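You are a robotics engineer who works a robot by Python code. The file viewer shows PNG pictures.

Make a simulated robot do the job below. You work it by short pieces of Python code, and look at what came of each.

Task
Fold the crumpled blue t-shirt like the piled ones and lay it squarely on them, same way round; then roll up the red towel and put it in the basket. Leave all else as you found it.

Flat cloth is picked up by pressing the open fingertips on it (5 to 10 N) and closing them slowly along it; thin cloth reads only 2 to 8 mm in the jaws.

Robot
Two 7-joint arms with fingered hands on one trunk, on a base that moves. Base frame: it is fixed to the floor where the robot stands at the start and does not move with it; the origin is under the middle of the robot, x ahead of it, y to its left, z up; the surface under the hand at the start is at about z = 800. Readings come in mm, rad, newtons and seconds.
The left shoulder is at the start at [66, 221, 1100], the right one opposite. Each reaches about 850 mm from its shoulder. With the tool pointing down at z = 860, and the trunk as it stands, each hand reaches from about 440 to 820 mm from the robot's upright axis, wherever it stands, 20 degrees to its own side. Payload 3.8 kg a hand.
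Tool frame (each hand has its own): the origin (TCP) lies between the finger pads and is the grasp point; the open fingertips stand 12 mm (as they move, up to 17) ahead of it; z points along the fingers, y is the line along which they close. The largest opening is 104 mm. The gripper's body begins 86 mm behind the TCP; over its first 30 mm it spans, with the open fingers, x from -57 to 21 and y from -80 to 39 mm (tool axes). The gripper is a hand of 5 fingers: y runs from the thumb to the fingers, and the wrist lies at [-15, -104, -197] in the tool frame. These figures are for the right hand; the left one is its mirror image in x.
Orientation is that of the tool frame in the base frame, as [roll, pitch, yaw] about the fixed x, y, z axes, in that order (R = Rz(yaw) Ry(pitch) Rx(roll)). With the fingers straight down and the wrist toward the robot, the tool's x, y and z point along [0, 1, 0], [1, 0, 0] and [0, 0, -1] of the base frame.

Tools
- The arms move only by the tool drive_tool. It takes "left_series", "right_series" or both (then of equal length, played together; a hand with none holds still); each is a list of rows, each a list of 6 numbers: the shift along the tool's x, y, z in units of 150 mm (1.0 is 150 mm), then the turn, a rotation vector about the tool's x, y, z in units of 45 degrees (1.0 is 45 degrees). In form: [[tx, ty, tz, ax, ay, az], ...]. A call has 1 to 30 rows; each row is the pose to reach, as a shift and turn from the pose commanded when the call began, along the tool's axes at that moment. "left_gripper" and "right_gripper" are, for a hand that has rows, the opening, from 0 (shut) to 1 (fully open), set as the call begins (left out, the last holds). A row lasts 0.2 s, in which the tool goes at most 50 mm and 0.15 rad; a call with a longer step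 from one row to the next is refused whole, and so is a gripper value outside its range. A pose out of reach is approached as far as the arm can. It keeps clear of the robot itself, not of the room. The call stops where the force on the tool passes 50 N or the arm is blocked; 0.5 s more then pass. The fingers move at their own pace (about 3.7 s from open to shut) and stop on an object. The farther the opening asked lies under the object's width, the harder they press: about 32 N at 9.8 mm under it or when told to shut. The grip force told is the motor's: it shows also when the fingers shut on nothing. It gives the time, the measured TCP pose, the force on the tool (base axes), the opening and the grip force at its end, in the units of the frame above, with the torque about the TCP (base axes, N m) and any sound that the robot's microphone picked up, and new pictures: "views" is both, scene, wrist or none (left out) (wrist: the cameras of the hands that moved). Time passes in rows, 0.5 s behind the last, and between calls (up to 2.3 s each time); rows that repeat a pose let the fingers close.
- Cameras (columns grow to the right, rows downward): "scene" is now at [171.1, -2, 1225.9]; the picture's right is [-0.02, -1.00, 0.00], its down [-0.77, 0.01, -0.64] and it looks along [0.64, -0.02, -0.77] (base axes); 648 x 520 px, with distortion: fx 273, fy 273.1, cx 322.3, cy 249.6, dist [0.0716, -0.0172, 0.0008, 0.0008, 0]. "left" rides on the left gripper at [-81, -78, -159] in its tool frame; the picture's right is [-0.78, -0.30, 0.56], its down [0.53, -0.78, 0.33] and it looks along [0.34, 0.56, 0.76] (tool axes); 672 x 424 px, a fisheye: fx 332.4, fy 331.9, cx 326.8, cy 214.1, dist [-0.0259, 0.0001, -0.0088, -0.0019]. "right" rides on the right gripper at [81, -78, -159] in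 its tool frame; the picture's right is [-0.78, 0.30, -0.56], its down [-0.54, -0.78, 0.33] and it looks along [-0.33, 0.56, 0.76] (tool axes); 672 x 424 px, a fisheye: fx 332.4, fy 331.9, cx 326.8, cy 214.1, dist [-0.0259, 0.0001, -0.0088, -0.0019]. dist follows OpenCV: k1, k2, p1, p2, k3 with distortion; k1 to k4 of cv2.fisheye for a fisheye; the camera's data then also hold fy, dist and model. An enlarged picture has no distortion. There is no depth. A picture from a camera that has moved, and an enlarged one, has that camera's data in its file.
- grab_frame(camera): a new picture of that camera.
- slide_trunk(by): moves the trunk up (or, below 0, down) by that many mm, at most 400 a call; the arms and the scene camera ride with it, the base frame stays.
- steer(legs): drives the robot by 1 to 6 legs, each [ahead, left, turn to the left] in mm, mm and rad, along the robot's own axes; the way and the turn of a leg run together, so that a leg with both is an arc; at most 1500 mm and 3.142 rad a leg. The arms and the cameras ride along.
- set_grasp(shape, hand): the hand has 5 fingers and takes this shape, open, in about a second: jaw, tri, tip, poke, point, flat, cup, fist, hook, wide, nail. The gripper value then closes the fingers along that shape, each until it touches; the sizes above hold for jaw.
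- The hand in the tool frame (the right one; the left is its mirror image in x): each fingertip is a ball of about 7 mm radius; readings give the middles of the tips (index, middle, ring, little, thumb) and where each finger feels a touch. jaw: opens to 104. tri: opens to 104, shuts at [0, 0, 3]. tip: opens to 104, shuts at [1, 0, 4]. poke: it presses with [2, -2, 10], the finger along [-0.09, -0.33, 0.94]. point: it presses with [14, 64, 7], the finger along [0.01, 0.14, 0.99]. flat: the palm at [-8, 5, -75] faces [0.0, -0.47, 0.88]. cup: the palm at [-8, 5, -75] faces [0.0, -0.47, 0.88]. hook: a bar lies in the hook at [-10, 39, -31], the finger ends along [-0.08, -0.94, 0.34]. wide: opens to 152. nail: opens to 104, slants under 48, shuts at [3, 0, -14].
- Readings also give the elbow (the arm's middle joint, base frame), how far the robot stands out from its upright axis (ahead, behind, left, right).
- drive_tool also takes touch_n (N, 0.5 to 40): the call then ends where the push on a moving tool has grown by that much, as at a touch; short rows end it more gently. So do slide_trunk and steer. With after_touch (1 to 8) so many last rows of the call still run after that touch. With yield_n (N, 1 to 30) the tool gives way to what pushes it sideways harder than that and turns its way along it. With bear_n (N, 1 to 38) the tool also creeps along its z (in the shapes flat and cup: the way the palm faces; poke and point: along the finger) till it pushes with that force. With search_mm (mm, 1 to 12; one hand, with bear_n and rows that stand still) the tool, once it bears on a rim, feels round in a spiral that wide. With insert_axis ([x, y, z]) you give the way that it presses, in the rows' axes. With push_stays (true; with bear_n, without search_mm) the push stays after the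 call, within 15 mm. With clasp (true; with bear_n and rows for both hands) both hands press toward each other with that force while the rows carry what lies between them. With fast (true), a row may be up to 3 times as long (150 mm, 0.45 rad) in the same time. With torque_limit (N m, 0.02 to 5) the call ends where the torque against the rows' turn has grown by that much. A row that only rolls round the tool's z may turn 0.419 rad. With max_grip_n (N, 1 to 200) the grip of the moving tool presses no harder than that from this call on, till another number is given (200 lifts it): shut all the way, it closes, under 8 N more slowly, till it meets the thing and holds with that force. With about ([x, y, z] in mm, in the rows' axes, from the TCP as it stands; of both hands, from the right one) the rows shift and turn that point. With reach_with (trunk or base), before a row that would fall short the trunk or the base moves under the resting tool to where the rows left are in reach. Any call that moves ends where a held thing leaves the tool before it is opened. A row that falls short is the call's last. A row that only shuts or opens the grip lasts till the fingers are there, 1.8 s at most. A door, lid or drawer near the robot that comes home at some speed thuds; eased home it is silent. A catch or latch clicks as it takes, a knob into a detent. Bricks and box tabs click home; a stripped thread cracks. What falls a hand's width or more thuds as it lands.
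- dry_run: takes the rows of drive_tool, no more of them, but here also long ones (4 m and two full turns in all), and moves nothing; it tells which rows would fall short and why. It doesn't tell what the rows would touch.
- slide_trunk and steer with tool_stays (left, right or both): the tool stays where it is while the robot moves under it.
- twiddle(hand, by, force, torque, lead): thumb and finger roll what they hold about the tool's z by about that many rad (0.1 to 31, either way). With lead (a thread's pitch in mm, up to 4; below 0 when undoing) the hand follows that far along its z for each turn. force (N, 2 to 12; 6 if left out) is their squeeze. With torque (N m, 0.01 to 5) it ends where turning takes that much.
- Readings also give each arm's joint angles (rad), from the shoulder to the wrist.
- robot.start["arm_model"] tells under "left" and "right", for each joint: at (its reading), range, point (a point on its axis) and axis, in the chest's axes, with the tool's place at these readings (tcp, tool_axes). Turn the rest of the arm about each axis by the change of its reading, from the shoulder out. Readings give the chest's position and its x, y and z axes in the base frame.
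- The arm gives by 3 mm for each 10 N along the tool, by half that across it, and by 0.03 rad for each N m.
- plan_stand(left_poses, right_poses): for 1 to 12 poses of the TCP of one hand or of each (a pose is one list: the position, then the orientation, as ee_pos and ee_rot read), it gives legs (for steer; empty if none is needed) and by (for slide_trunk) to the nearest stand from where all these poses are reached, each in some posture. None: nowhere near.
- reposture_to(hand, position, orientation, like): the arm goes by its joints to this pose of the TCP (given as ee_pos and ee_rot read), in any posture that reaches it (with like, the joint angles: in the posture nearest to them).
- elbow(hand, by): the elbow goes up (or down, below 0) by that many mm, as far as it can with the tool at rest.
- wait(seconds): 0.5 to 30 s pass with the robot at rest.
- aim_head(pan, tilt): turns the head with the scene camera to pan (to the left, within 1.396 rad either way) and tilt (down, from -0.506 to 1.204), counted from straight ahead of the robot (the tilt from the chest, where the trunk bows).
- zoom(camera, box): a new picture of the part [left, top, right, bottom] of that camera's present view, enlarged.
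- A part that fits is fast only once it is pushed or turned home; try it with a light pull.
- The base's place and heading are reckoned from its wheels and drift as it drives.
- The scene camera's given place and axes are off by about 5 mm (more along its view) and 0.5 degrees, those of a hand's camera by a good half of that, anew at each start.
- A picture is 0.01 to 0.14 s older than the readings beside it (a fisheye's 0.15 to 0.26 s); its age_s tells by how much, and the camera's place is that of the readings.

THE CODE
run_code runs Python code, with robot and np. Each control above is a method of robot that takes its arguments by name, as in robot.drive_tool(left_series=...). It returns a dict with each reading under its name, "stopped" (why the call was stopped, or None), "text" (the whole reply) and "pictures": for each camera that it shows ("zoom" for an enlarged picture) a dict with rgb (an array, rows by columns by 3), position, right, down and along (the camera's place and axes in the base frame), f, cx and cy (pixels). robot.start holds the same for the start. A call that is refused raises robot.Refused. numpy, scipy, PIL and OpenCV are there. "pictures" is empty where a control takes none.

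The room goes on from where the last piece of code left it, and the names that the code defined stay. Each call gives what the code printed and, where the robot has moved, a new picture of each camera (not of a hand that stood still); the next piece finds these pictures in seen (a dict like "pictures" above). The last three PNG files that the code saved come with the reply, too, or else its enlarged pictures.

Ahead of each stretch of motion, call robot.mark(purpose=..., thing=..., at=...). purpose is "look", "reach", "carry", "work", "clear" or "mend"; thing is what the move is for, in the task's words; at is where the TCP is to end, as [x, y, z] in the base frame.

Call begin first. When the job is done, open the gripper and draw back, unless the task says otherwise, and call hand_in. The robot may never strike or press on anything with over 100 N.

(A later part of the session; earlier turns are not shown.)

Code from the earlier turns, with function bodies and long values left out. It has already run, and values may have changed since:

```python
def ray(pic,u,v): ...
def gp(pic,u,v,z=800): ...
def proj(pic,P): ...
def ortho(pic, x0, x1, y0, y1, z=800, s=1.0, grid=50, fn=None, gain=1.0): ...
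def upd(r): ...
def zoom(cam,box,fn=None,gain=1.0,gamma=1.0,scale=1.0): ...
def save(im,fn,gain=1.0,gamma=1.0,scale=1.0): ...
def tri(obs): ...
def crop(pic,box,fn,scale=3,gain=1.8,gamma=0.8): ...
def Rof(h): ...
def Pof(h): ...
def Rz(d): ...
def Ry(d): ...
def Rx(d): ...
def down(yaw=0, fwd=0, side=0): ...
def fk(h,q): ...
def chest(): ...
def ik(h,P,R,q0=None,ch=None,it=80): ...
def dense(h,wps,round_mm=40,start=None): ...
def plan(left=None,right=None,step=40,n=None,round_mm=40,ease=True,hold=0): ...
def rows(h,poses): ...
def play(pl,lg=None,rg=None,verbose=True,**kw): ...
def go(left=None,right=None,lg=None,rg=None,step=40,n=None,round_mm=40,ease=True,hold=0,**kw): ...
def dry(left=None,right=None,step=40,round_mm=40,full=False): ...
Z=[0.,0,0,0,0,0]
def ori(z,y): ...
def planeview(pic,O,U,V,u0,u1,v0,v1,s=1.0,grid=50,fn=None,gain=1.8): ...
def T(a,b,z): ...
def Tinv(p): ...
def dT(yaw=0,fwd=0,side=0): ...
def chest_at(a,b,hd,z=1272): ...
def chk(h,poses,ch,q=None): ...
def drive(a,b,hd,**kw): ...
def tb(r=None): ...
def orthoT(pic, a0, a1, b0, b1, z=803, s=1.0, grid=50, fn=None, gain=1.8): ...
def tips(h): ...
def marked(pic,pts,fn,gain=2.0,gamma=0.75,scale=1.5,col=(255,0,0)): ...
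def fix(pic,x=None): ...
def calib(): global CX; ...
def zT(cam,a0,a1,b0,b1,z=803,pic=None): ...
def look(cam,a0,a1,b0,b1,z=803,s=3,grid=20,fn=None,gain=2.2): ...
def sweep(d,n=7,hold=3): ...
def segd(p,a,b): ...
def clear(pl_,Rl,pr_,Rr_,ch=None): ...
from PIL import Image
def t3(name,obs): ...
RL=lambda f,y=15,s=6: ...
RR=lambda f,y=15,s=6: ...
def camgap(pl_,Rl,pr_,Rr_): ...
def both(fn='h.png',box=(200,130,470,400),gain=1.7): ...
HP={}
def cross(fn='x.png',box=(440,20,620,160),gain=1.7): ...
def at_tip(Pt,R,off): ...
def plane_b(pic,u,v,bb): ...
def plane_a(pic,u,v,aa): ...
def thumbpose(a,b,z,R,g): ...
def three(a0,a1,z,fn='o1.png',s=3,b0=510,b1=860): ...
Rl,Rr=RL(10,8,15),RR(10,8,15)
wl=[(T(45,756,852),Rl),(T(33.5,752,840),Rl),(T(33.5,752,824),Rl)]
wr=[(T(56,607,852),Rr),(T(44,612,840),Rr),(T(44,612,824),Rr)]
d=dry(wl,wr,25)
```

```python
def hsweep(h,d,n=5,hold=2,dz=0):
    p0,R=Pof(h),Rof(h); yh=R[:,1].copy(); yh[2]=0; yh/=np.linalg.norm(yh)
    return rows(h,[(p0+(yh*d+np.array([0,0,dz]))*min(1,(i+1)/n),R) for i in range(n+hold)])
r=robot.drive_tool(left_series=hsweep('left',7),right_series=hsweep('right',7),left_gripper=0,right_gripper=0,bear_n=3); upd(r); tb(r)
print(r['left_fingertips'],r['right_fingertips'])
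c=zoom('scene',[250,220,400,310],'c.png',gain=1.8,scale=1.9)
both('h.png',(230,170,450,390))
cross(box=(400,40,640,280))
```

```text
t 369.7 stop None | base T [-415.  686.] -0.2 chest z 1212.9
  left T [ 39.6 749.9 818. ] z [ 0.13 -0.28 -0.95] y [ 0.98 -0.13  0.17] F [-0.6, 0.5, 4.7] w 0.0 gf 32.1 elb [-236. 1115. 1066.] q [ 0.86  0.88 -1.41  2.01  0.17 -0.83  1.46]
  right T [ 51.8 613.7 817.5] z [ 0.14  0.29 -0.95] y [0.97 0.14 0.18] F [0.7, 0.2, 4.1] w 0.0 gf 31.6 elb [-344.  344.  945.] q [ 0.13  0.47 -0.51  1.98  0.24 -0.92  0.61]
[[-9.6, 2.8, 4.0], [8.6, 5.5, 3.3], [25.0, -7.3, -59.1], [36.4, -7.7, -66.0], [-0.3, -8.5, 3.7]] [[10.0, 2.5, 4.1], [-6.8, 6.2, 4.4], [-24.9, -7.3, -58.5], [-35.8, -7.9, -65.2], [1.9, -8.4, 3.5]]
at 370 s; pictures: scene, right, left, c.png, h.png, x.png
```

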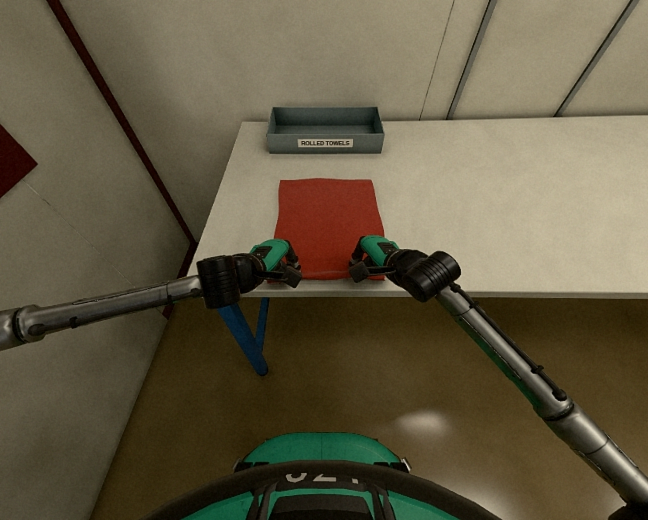

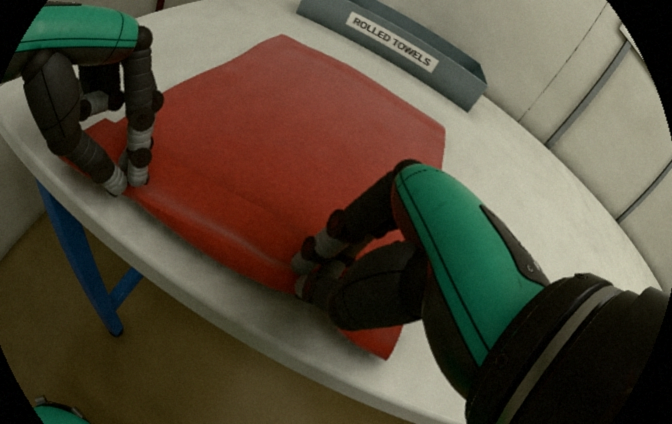

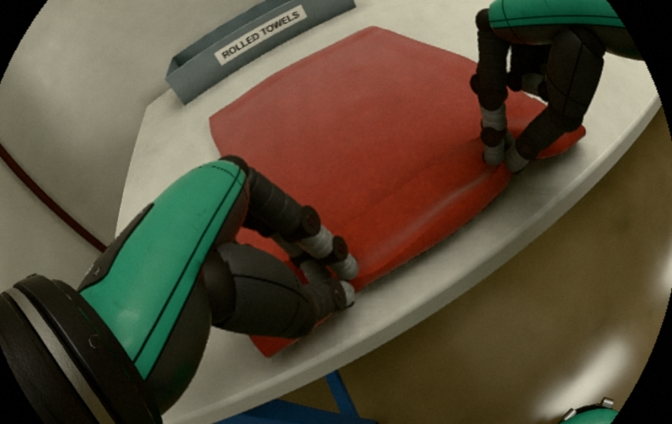

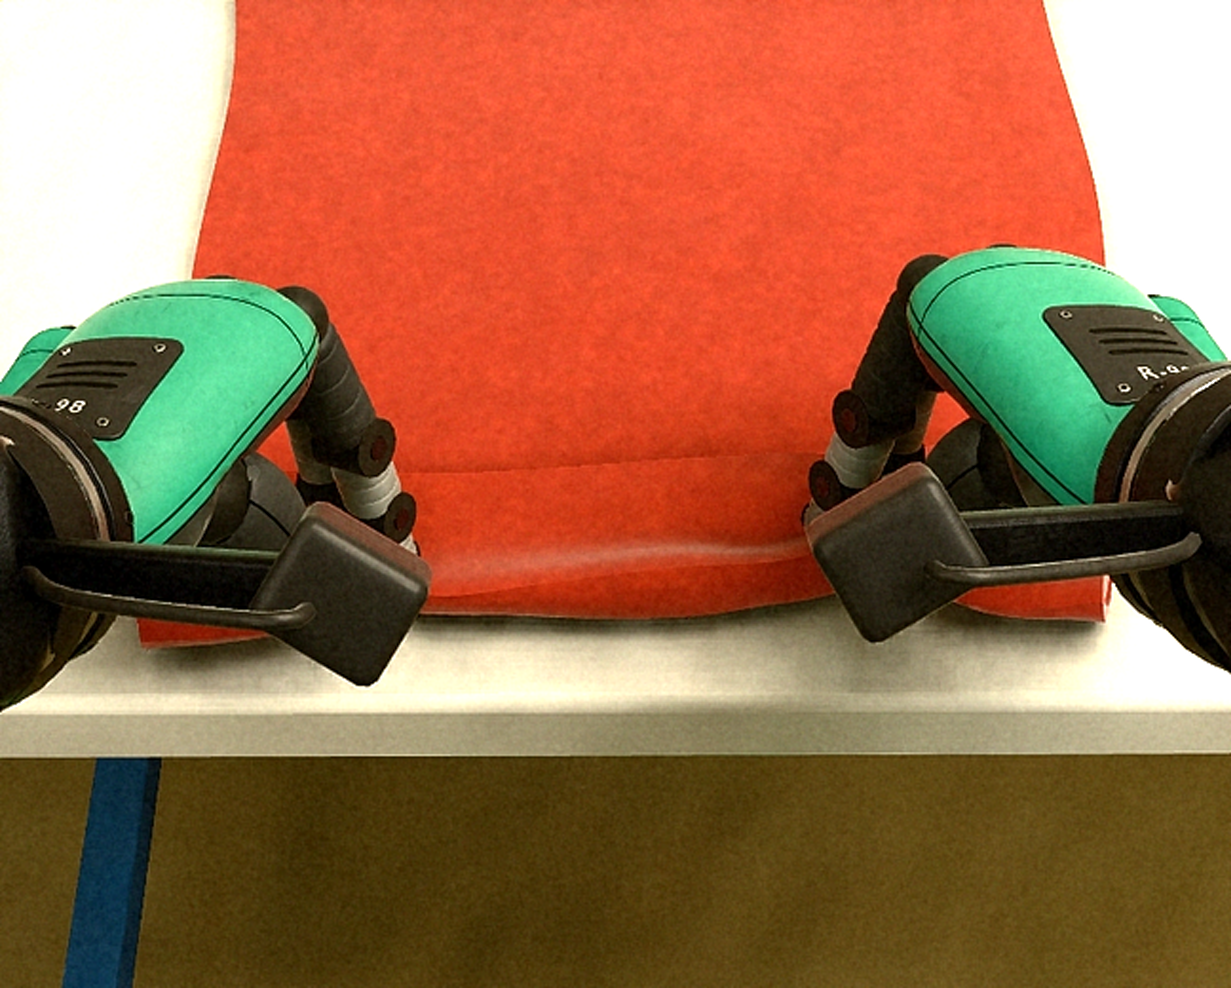

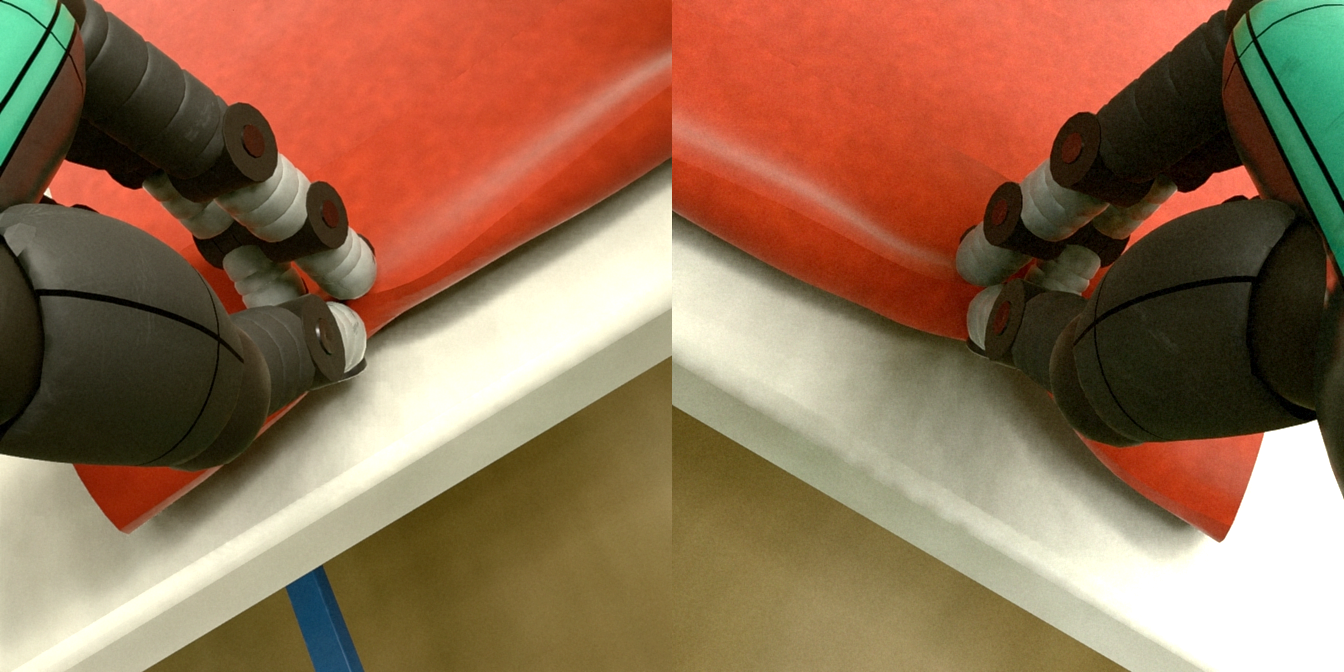

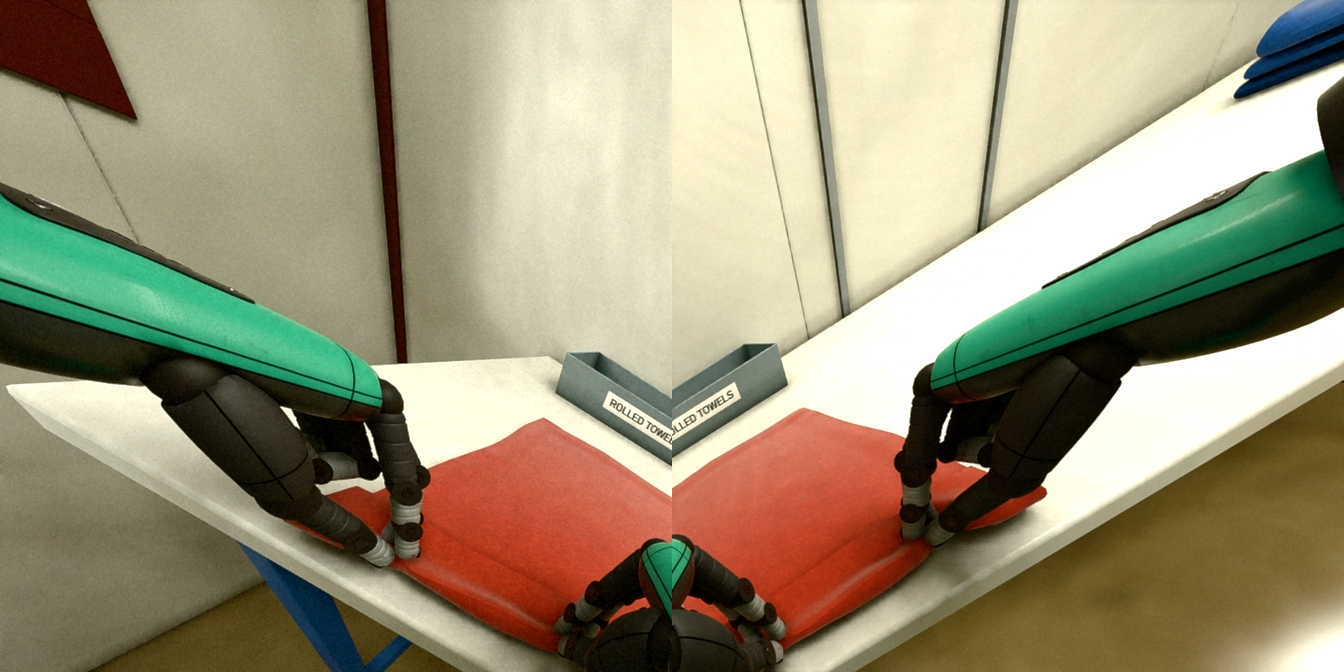

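```python
robot.mark(purpose='work',thing='red towel',at=T(98,612,829).tolist())
wl=[(T(42,751,836),RL(4,6,17)),(T(55,752,852),RL(-14,2,20))]
wr=[(T(54,613,836),RR(4,6,17)),(T(65,612,852),RR(-14,2,20))]
d=dry(wl,wr,25)
if 'every row is in reach' in d['text']:
    r=go(left=wl,right=wr,step=16,round_mm=10,verbose=False); tb(r)
c=zoom('scene',[250,220,400,310],'c.png',gain=1.8,scale=1.9)
both('h.png',(230,170,450,390))
cross(box=(430,90,650,310))
```

```text
dry 8 rows: every row is in reach
left fingertips at the last pose, as now bent (base frame): [[300.0, 343.0, 848.0], [301.0, 360.0, 842.0], [301.0, 400.0, 901.0], [301.0, 412.0, 902.0], [287.0, 352.0, 848.0]]
right fingertips at the last pose, as now bent (base frame): [[316.0, 226.0, 847.0], [318.0, 208.0, 842.0], [323.0, 171.0, 900.0], [324.0, 159.0, 902.0], [306.0, 216.0, 849.0]]
t 373.1 stop None | base T [-415.  686.] -0.2 chest z 1212.9
  left T [ 56.  751.9 849.6] z [-0.24 -0.33 -0.91] y [ 0.97 -0.04 -0.24] F [0.3, -0.7, -0.4] w 0.0 gf 31.6 elb [-194. 1096. 1093.] q [ 1.07  0.8  -1.35  1.84  0.92 -1.02  1.2 ]
  right T [ 64.4 612.2 849.9] z [-0.24  0.33 -0.91] y [ 0.97  0.03 -0.24] F [-0.1, 0.6, -0.2] w 0.0 gf 32.0 elb [-266.  376.  956.] q [ 0.42  0.35 -0.46  1.81  0.53 -1.44  0.67]
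at 373 s; pictures: scene, right, left, c.png, h.png, x.png
```

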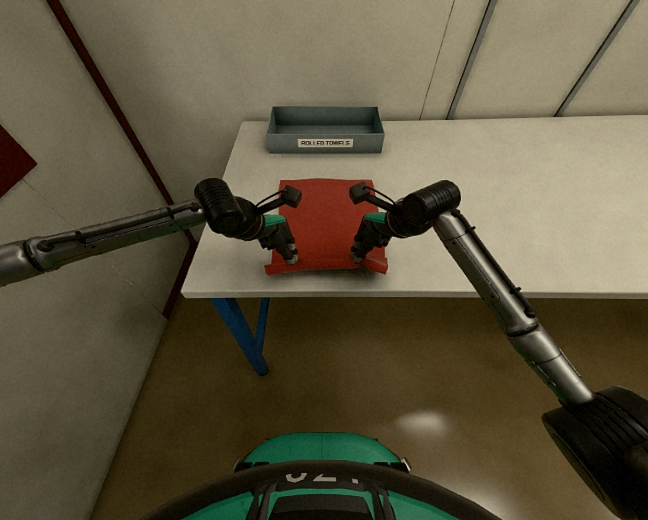

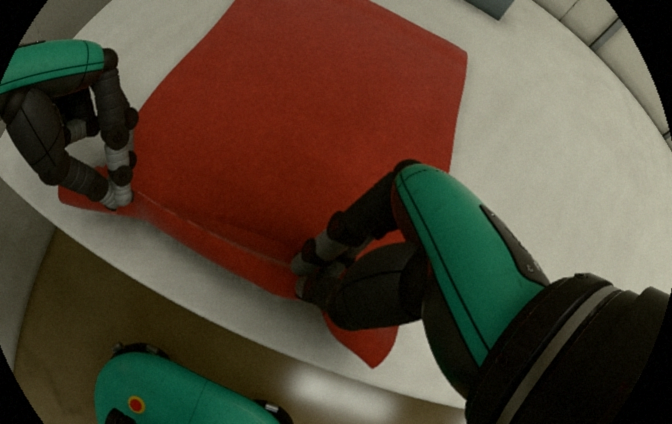

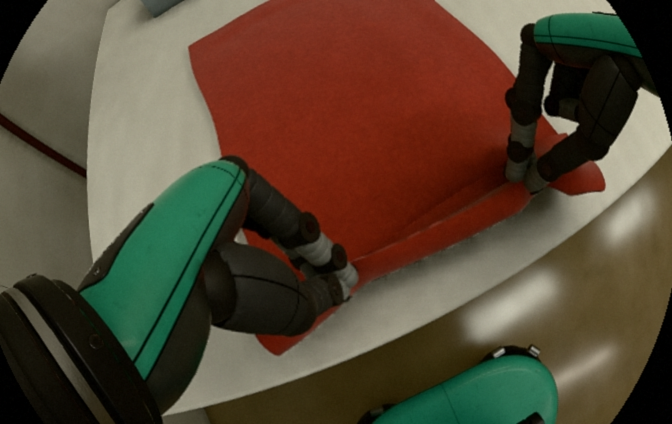

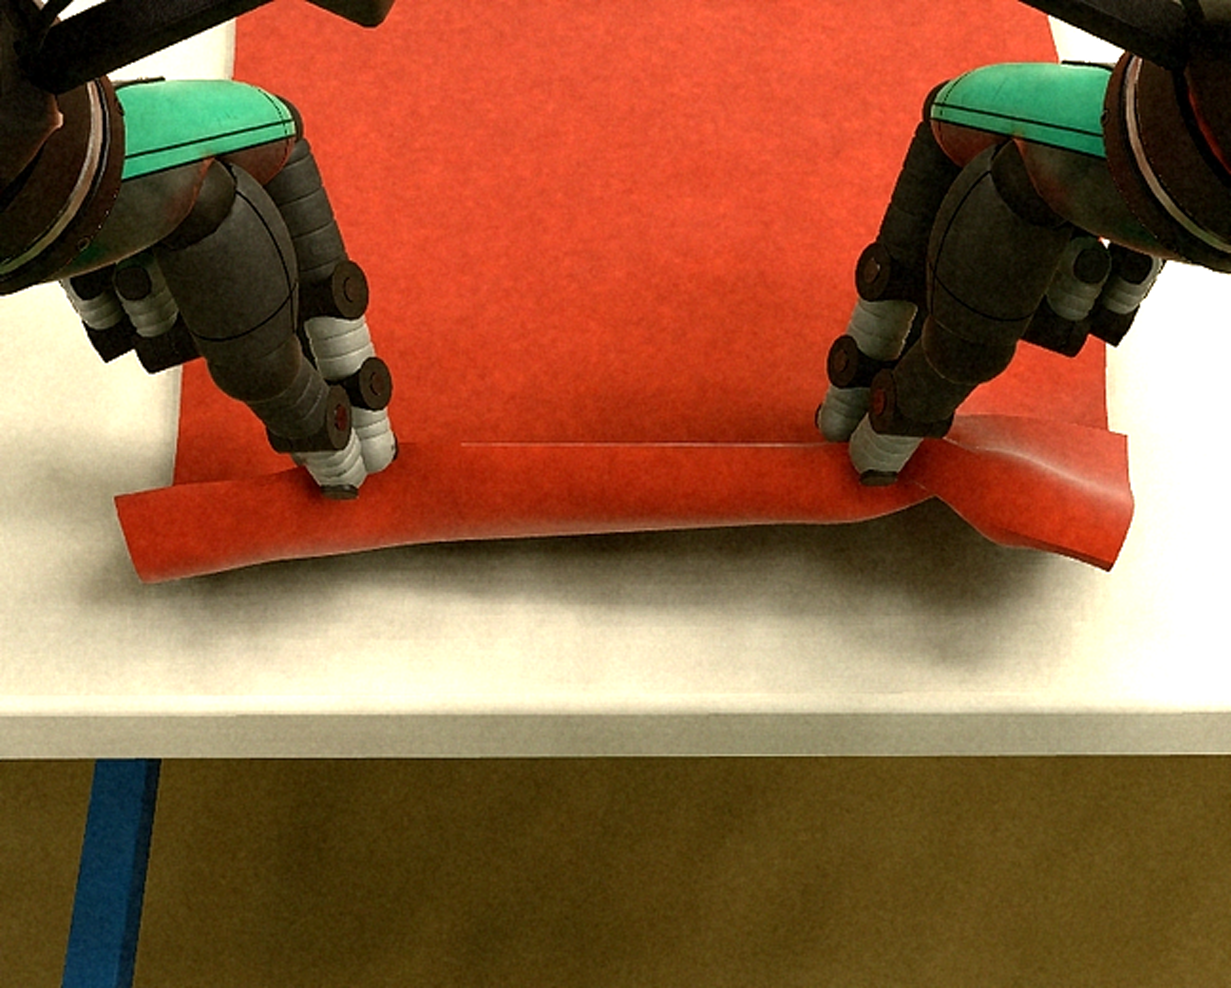

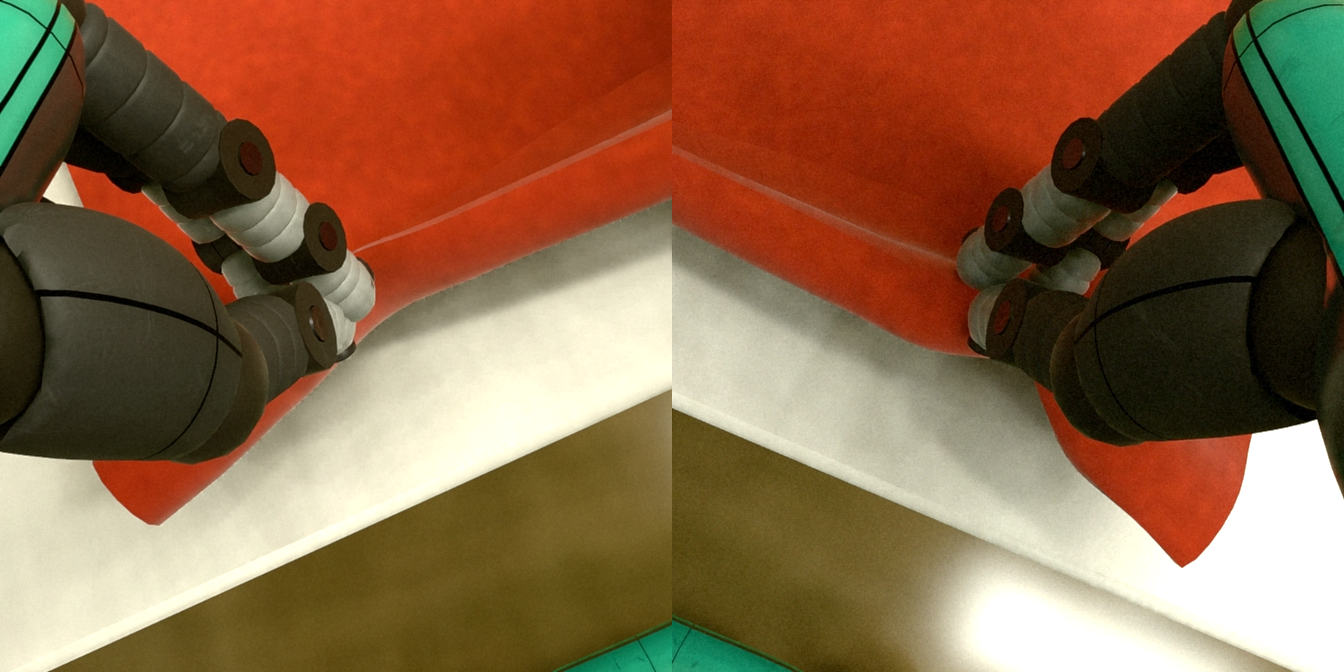

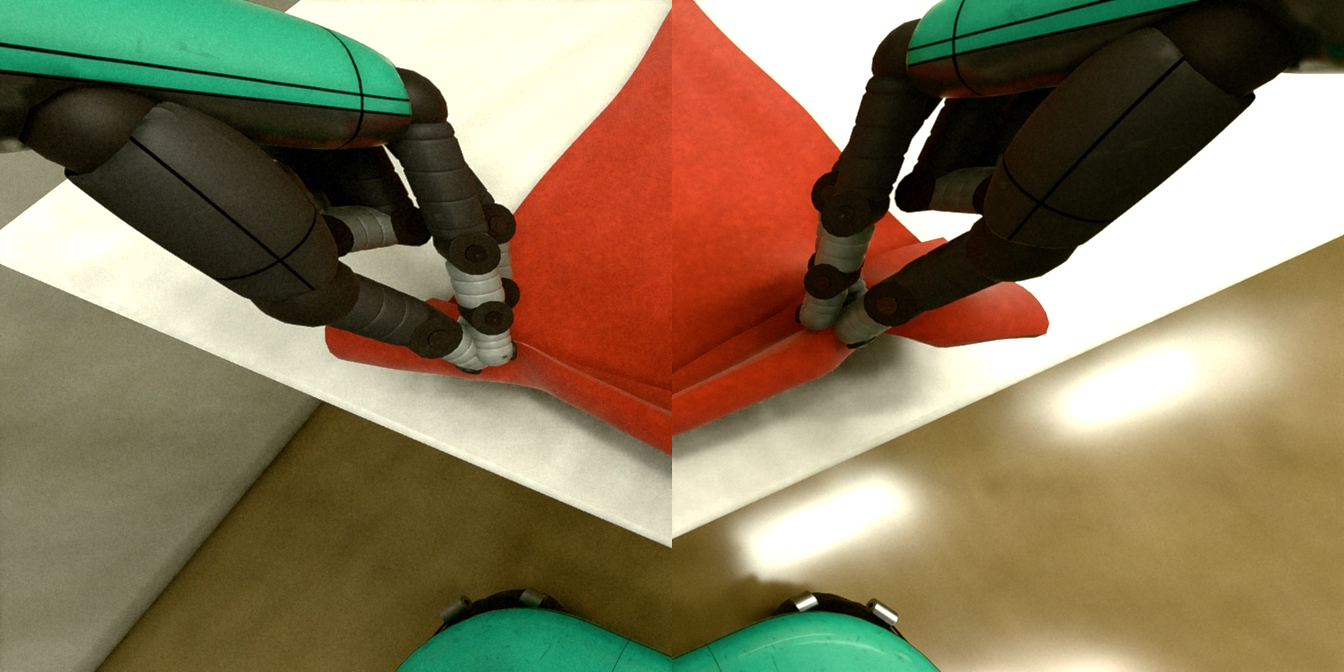

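```python
wl=[(T(70,752.5,870),RL(-18,0,21)),(T(86,753,863),RL(-22,0,21)),(T(102,753,846),RL(-25,0,21)),(T(108,753,830),RL(-26,0,21))]
wr=[(T(78,612,870),RR(-18,0,21)),(T(94,611.5,863),RR(-22,0,21)),(T(110,611.5,846),RR(-25,0,21)),(T(116,611.5,830),RR(-26,0,21))]
d=dry(wl,wr,25)
if 'every row is in reach' in d['text']:
    r=go(left=wl,right=wr,step=11,round_mm=5,verbose=False); tb(r)
c=zoom('scene',[250,210,400,300],'c.png',gain=1.8,scale=1.9)
both('h.png',(230,170,450,390))
cross(box=(430,90,650,310))
```

```text
dry 6 rows: every row is in reach
left fingertips at the last pose, as now bent (base frame): [[347.0, 350.0, 832.0], [350.0, 366.0, 822.0], [365.0, 406.0, 878.0], [364.0, 419.0, 879.0], [342.0, 357.0, 830.0]]
right fingertips at the last pose, as now bent (base frame): [[367.0, 227.0, 827.0], [367.0, 210.0, 821.0], [387.0, 171.0, 879.0], [386.0, 159.0, 879.0], [357.0, 219.0, 831.0]]
t 376.0 stop None | base T [-415.  686.] -0.2 chest z 1213.5
  left T [107.9 752.7 829.2] z [-0.41 -0.36 -0.84] y [ 0.9   0.   -0.44] F [0.4, -1.0, -0.1] w 0.0 gf 32.1 elb [-158. 1046. 1088.] q [ 1.13  0.59 -1.32  1.4   1.22 -1.08  0.96]
  right T [116.8 611.9 829.6] z [-0.41  0.36 -0.84] y [ 0.9  -0.   -0.44] F [-0.4, 1.4, 0.8] w 0.0 gf 32.3 elb [-203.  413.  985.] q [ 0.66  0.22 -0.46  1.36  0.61 -1.49  0.61]
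at 376 s; pictures: scene, right, left, c.png, h.png, x.png
```

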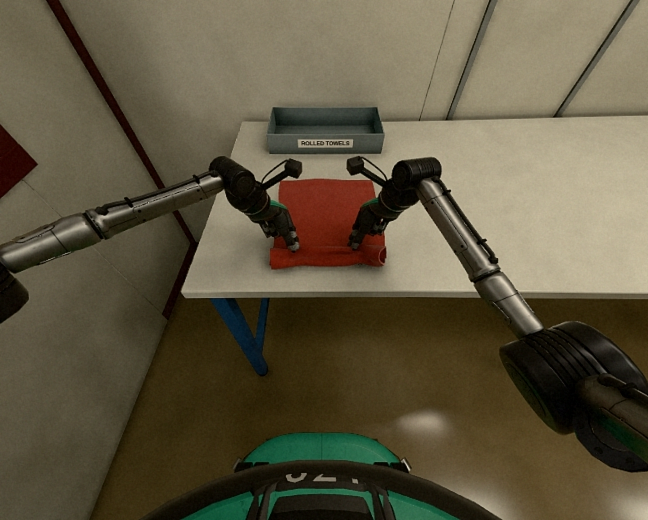

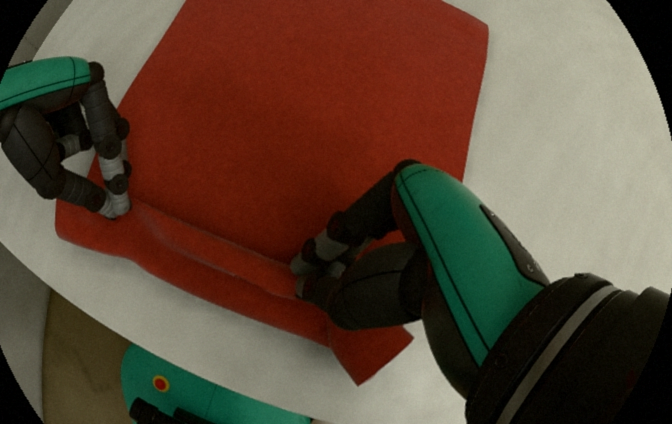

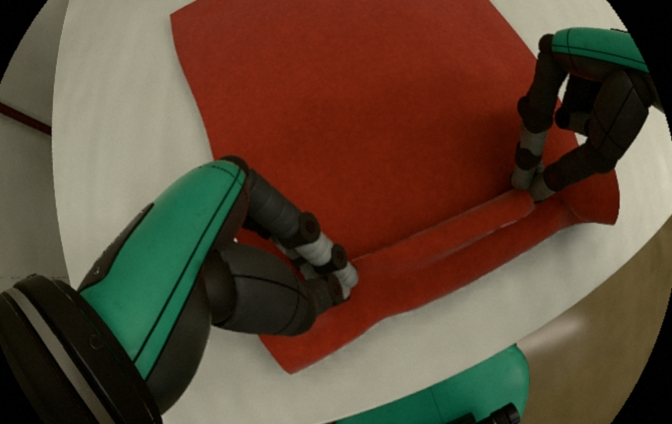

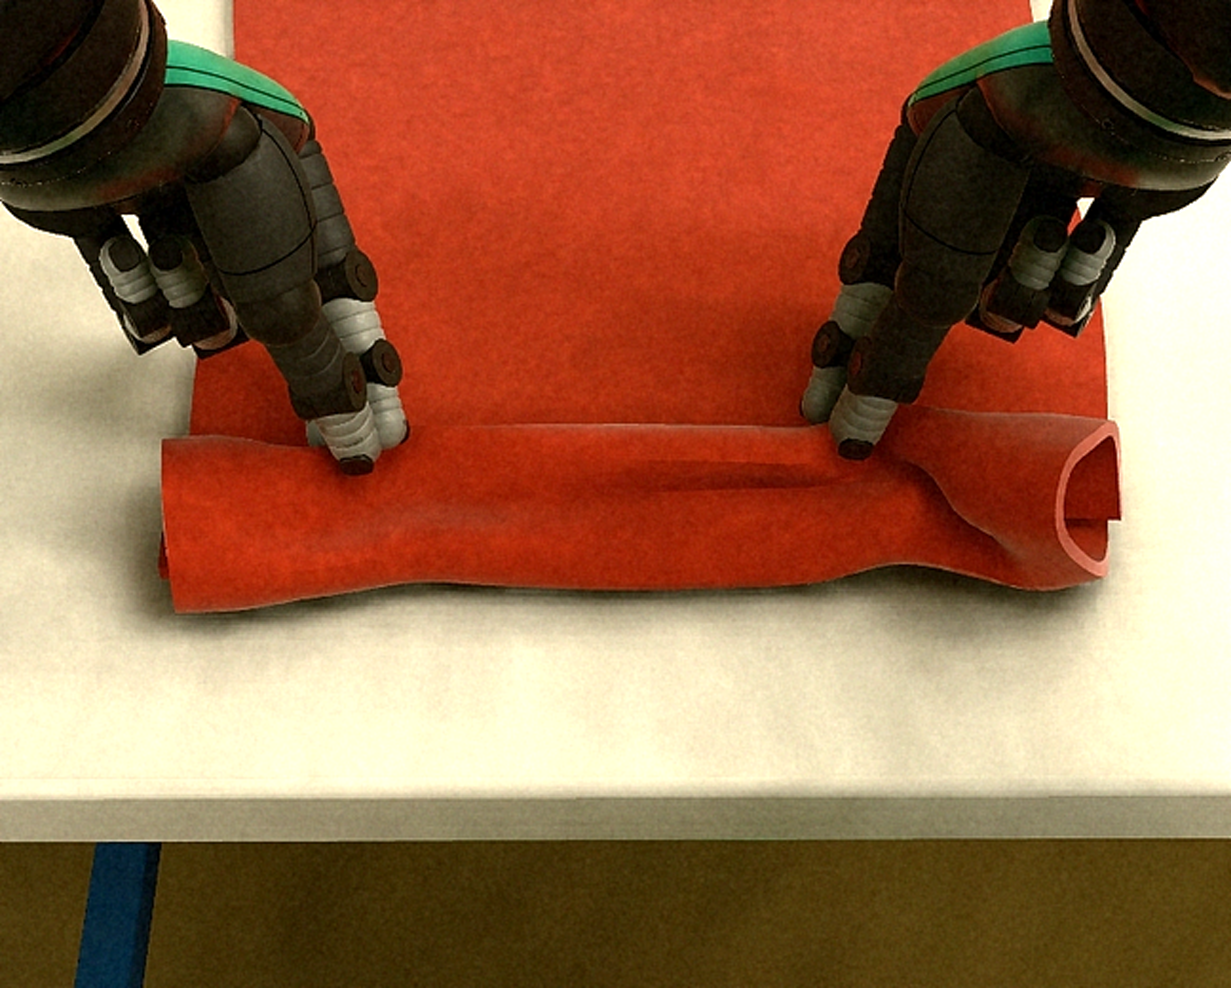

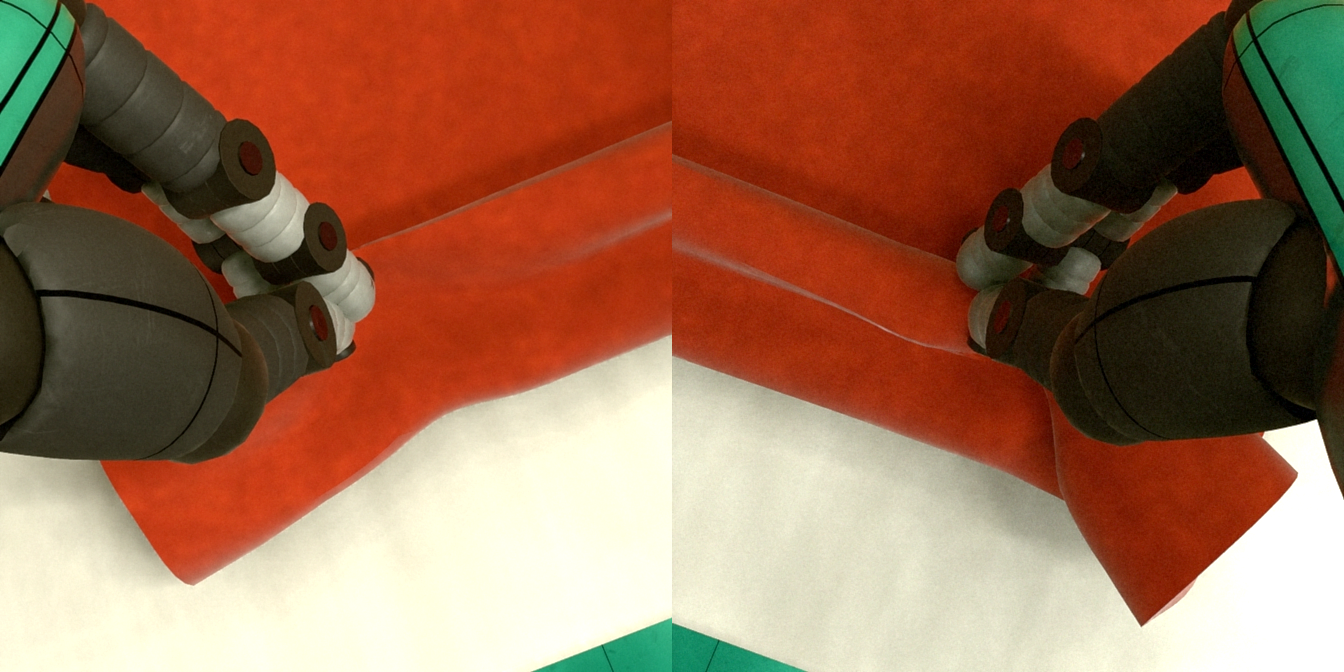

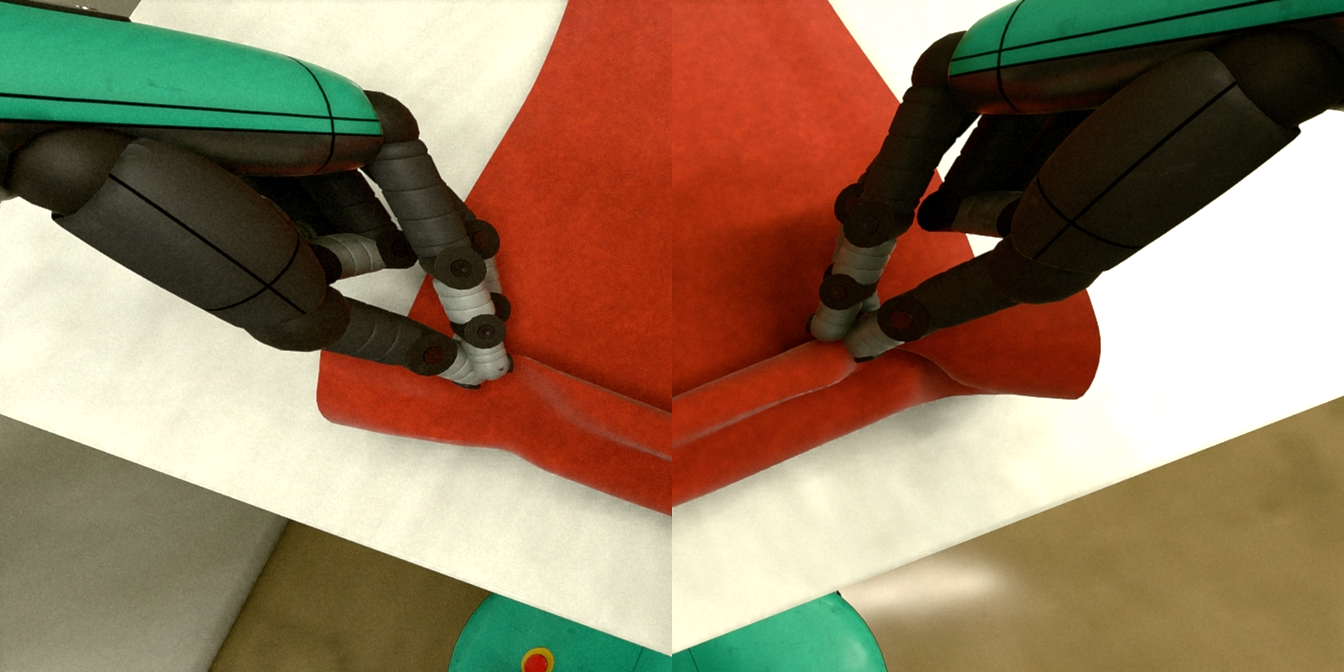

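```python
robot.mark(purpose='clear',thing='red towel',at=T(40,590,900).tolist())
pl_,pr_=Pof('left'),Pof('right')
wl=[(pl_+np.array([2,0,4.]),None),(pl_+np.array([4,0,32.]),RL(-18,4,17)),(T(30,780,895),RL(16,20,0))]
wr=[(pr_+np.array([2,0,4.]),None),(pr_+np.array([4,0,32.]),RR(-18,4,17)),(T(37,585,895),RR(16,20,0))]
r=go(left=[wl[0]],right=[wr[0]],lg=0.25,rg=0.25,n=3,ease=False,verbose=False)
pl=plan(wl[1:],wr[1:],30,round_mm=12)
print([round(camgap(a[0],a[1],b[0],b[1])) for a,b in zip(pl['left'],pl['right'])])
r=play(pl,verbose=False); tb(r)
three(20,180,815)
c=zoom('scene',[250,210,400,300],'c.png',gain=1.8,scale=1.9)
cross(box=(330,60,650,380))
```

```text
[101, 92, 84, 83, 84, 86, 90, 94, 100, 107, 114, 121, 124]
t 380.5 stop None | base T [-415.  686.] -0.2 chest z 1212.6
  left T [ 29.5 780.1 895.3] z [ 0.26 -0.1  -0.96] y [ 0.9  -0.33  0.28] F [-0.1, 0.2, -0.1] w 26.2 gf 0.1 elb [-244. 1144. 1110.] q [ 1.01  1.04 -1.44  2.26  0.2  -0.95  1.21]
  right T [ 36.3 585.6 895.1] z [ 0.25  0.09 -0.96] y [0.91 0.33 0.27] F [0.3, -0.1, -0.2] w 28.1 gf 0.0 elb [-336.  303.  969.] q [ 0.17  0.63 -0.51  2.24  0.22 -1.09  0.49]
at 381 s; pictures: scene, right, left, o1.png, c.png, x.png
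```

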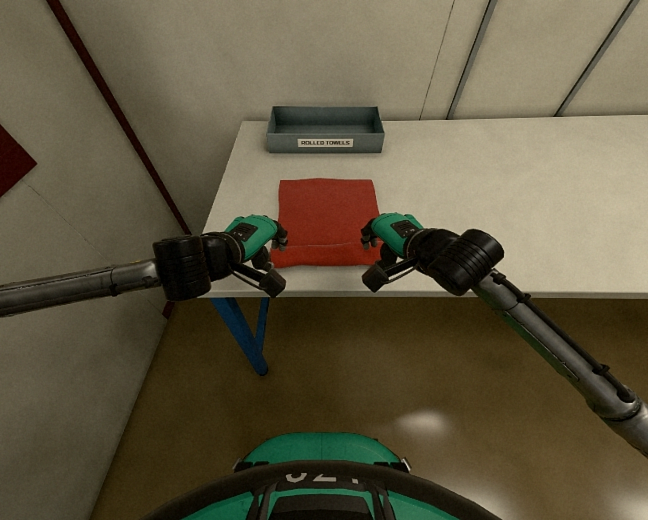

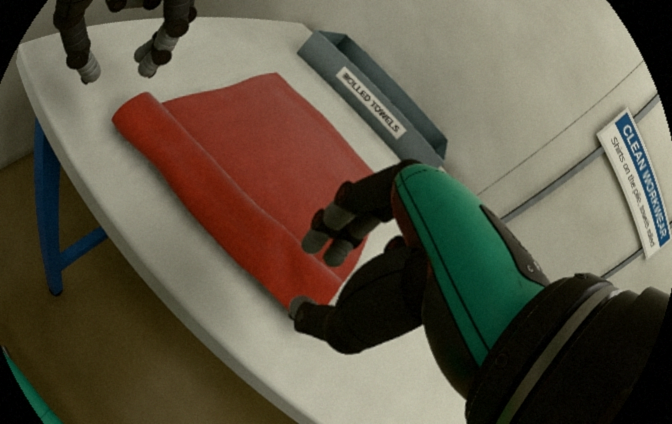

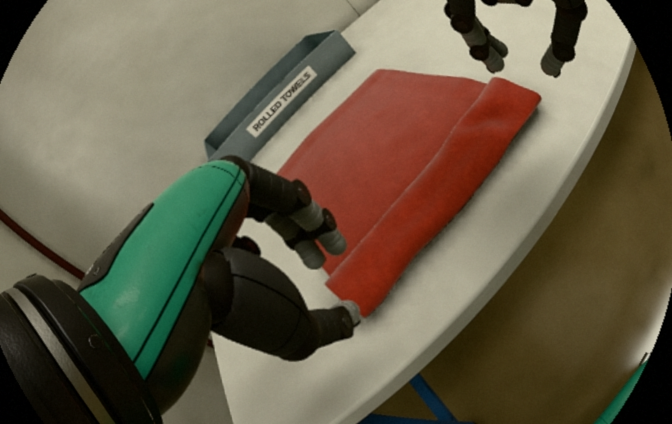

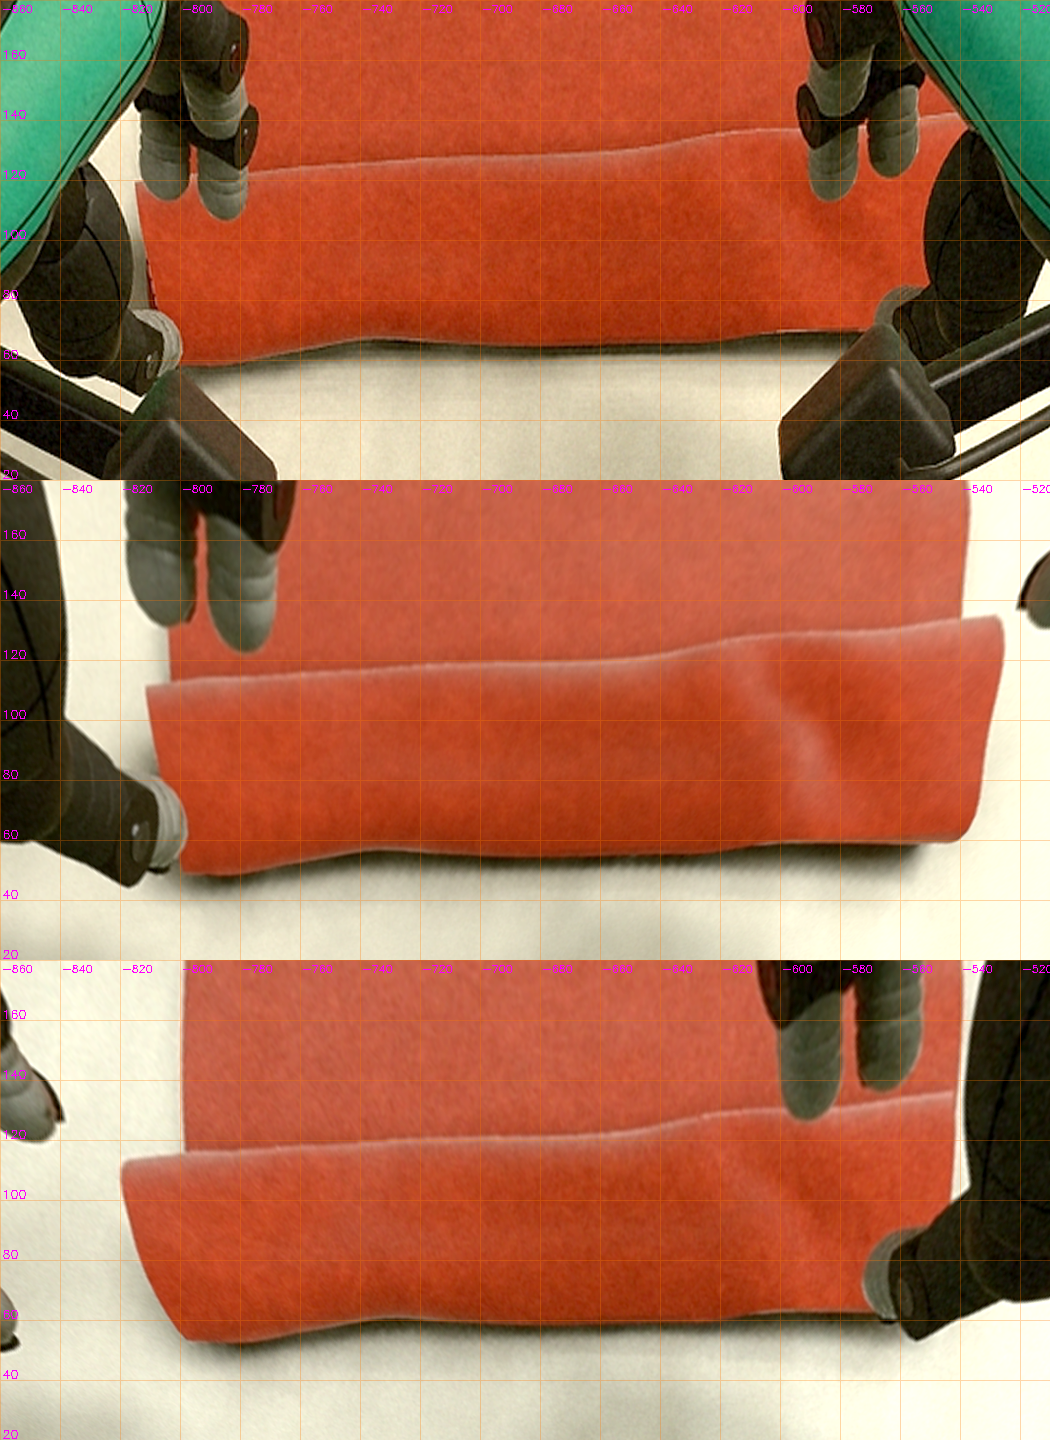

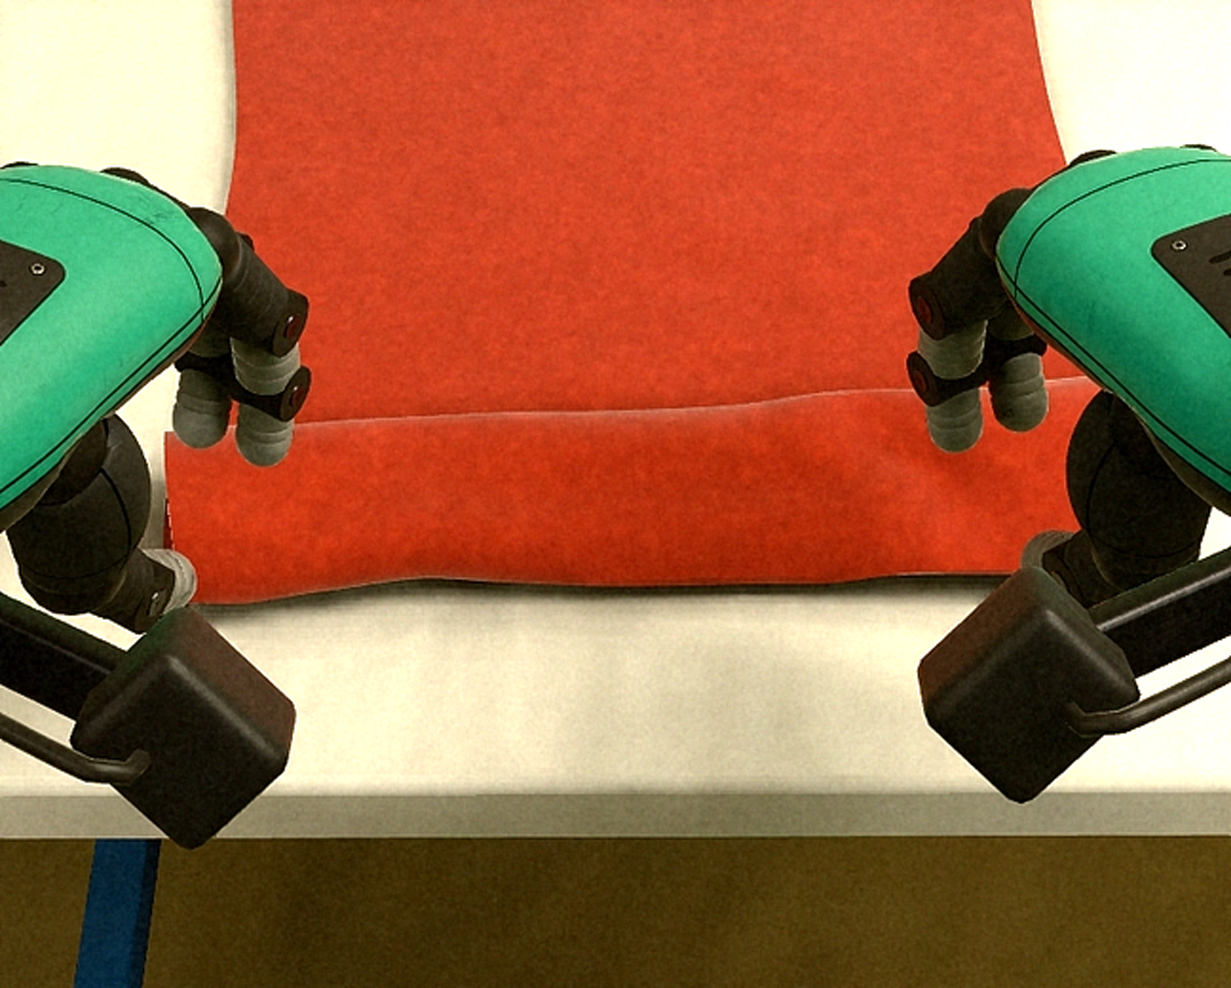

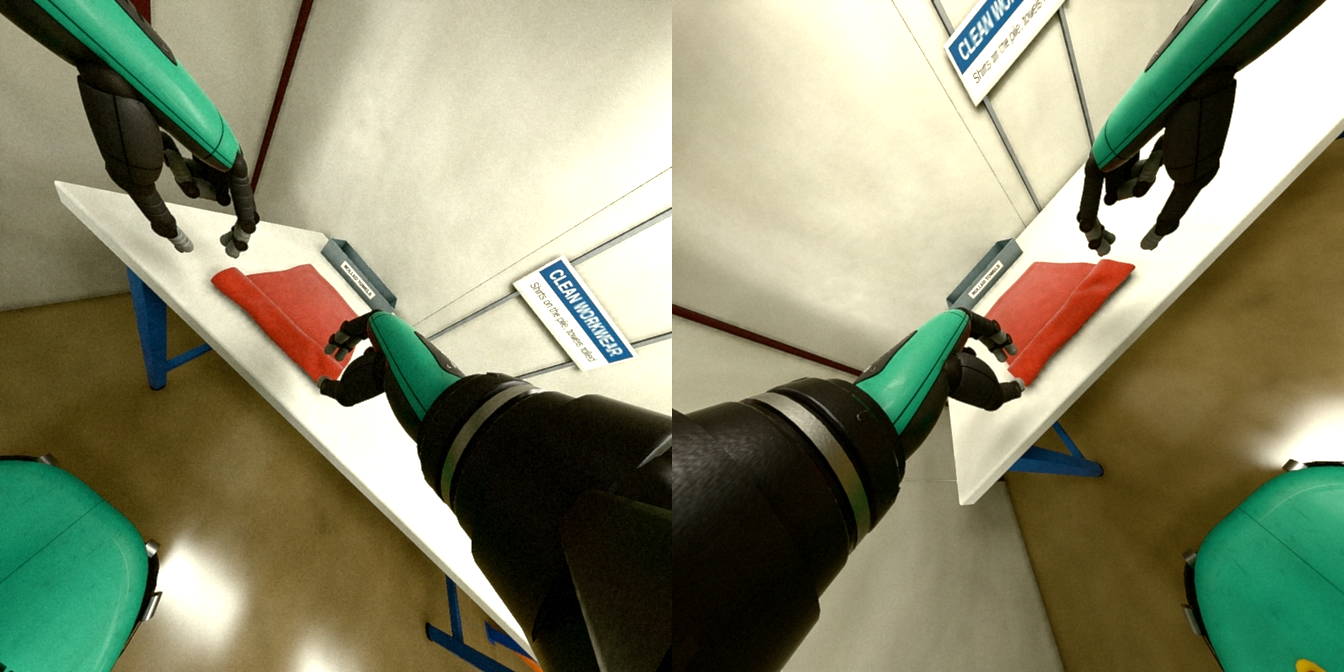

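```python
robot.mark(purpose='reach',thing='red towel',at=T(0,590,800).tolist())
for h in('left','right'):
    r=robot.set_grasp(shape='flat',hand=h); upd(r)
tb(r)
print(r['left_fingertips'],r['right_fingertips'])
n=np.array([0,-0.47,0.88]); u=np.array([0,0.88,0.47])
print(np.array(r['right_fingertips'])@n,np.array(r['right_fingertips'])@u)
for h in('left','right'): print(h,[Tinv(t).round(0) for t in tips(h)])
a=zoom('left',[180,0,654,420],'a.png',gain=2.2,scale=1.5)
c=zoom('scene',[170,170,480,320],'c.png',gain=1.8,scale=1.9)
```

```text
t 382.3 stop None | base T [-415.  686.] -0.2 chest z 1212.6
  left T [ 29.9 779.8 895.2] z [ 0.26 -0.1  -0.96] y [ 0.9  -0.33  0.28] F [0.0, 0.0, 0.0] w 96.1 gf 0.1 elb [-243. 1143. 1110.] q [ 1.01  1.04 -1.44  2.26  0.2  -0.95  1.21]
  right T [ 36.7 585.7 894.9] z [ 0.25  0.09 -0.96] y [0.91 0.33 0.27] F [0.4, -0.2, 0.1] w 96.1 gf 0.1 elb [-335.  304.  969.] q [ 0.17  0.63 -0.51  2.24  0.23 -1.09  0.49]
[[-12.3, 95.5, -25.1], [10.8, 106.2, -19.9], [32.1, 98.3, -23.6], [54.4, 76.0, -35.7], [-42.3, 56.2, -46.8]] [[11.8, 93.4, -22.8], [-10.1, 100.8, -14.5], [-33.0, 88.9, -16.2], [-55.2, 66.1, -27.1], [45.6, 53.2, -45.8]]
[-63.962 -60.136 -56.039 -54.915 -65.308] [71.476 81.889 70.618 45.431 25.29 ]
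left [array([105., 739., 946.]), array([124., 757., 944.]), array([124., 780., 945.]), array([108., 809., 950.]), array([ 54., 726., 956.])]
right [array([112., 625., 942.]), array([128., 608., 936.]), array([124., 582., 934.]), array([108., 553., 939.]), array([ 58., 642., 953.])]
at 382 s; pictures: scene, right, left, a.png, c.png
```

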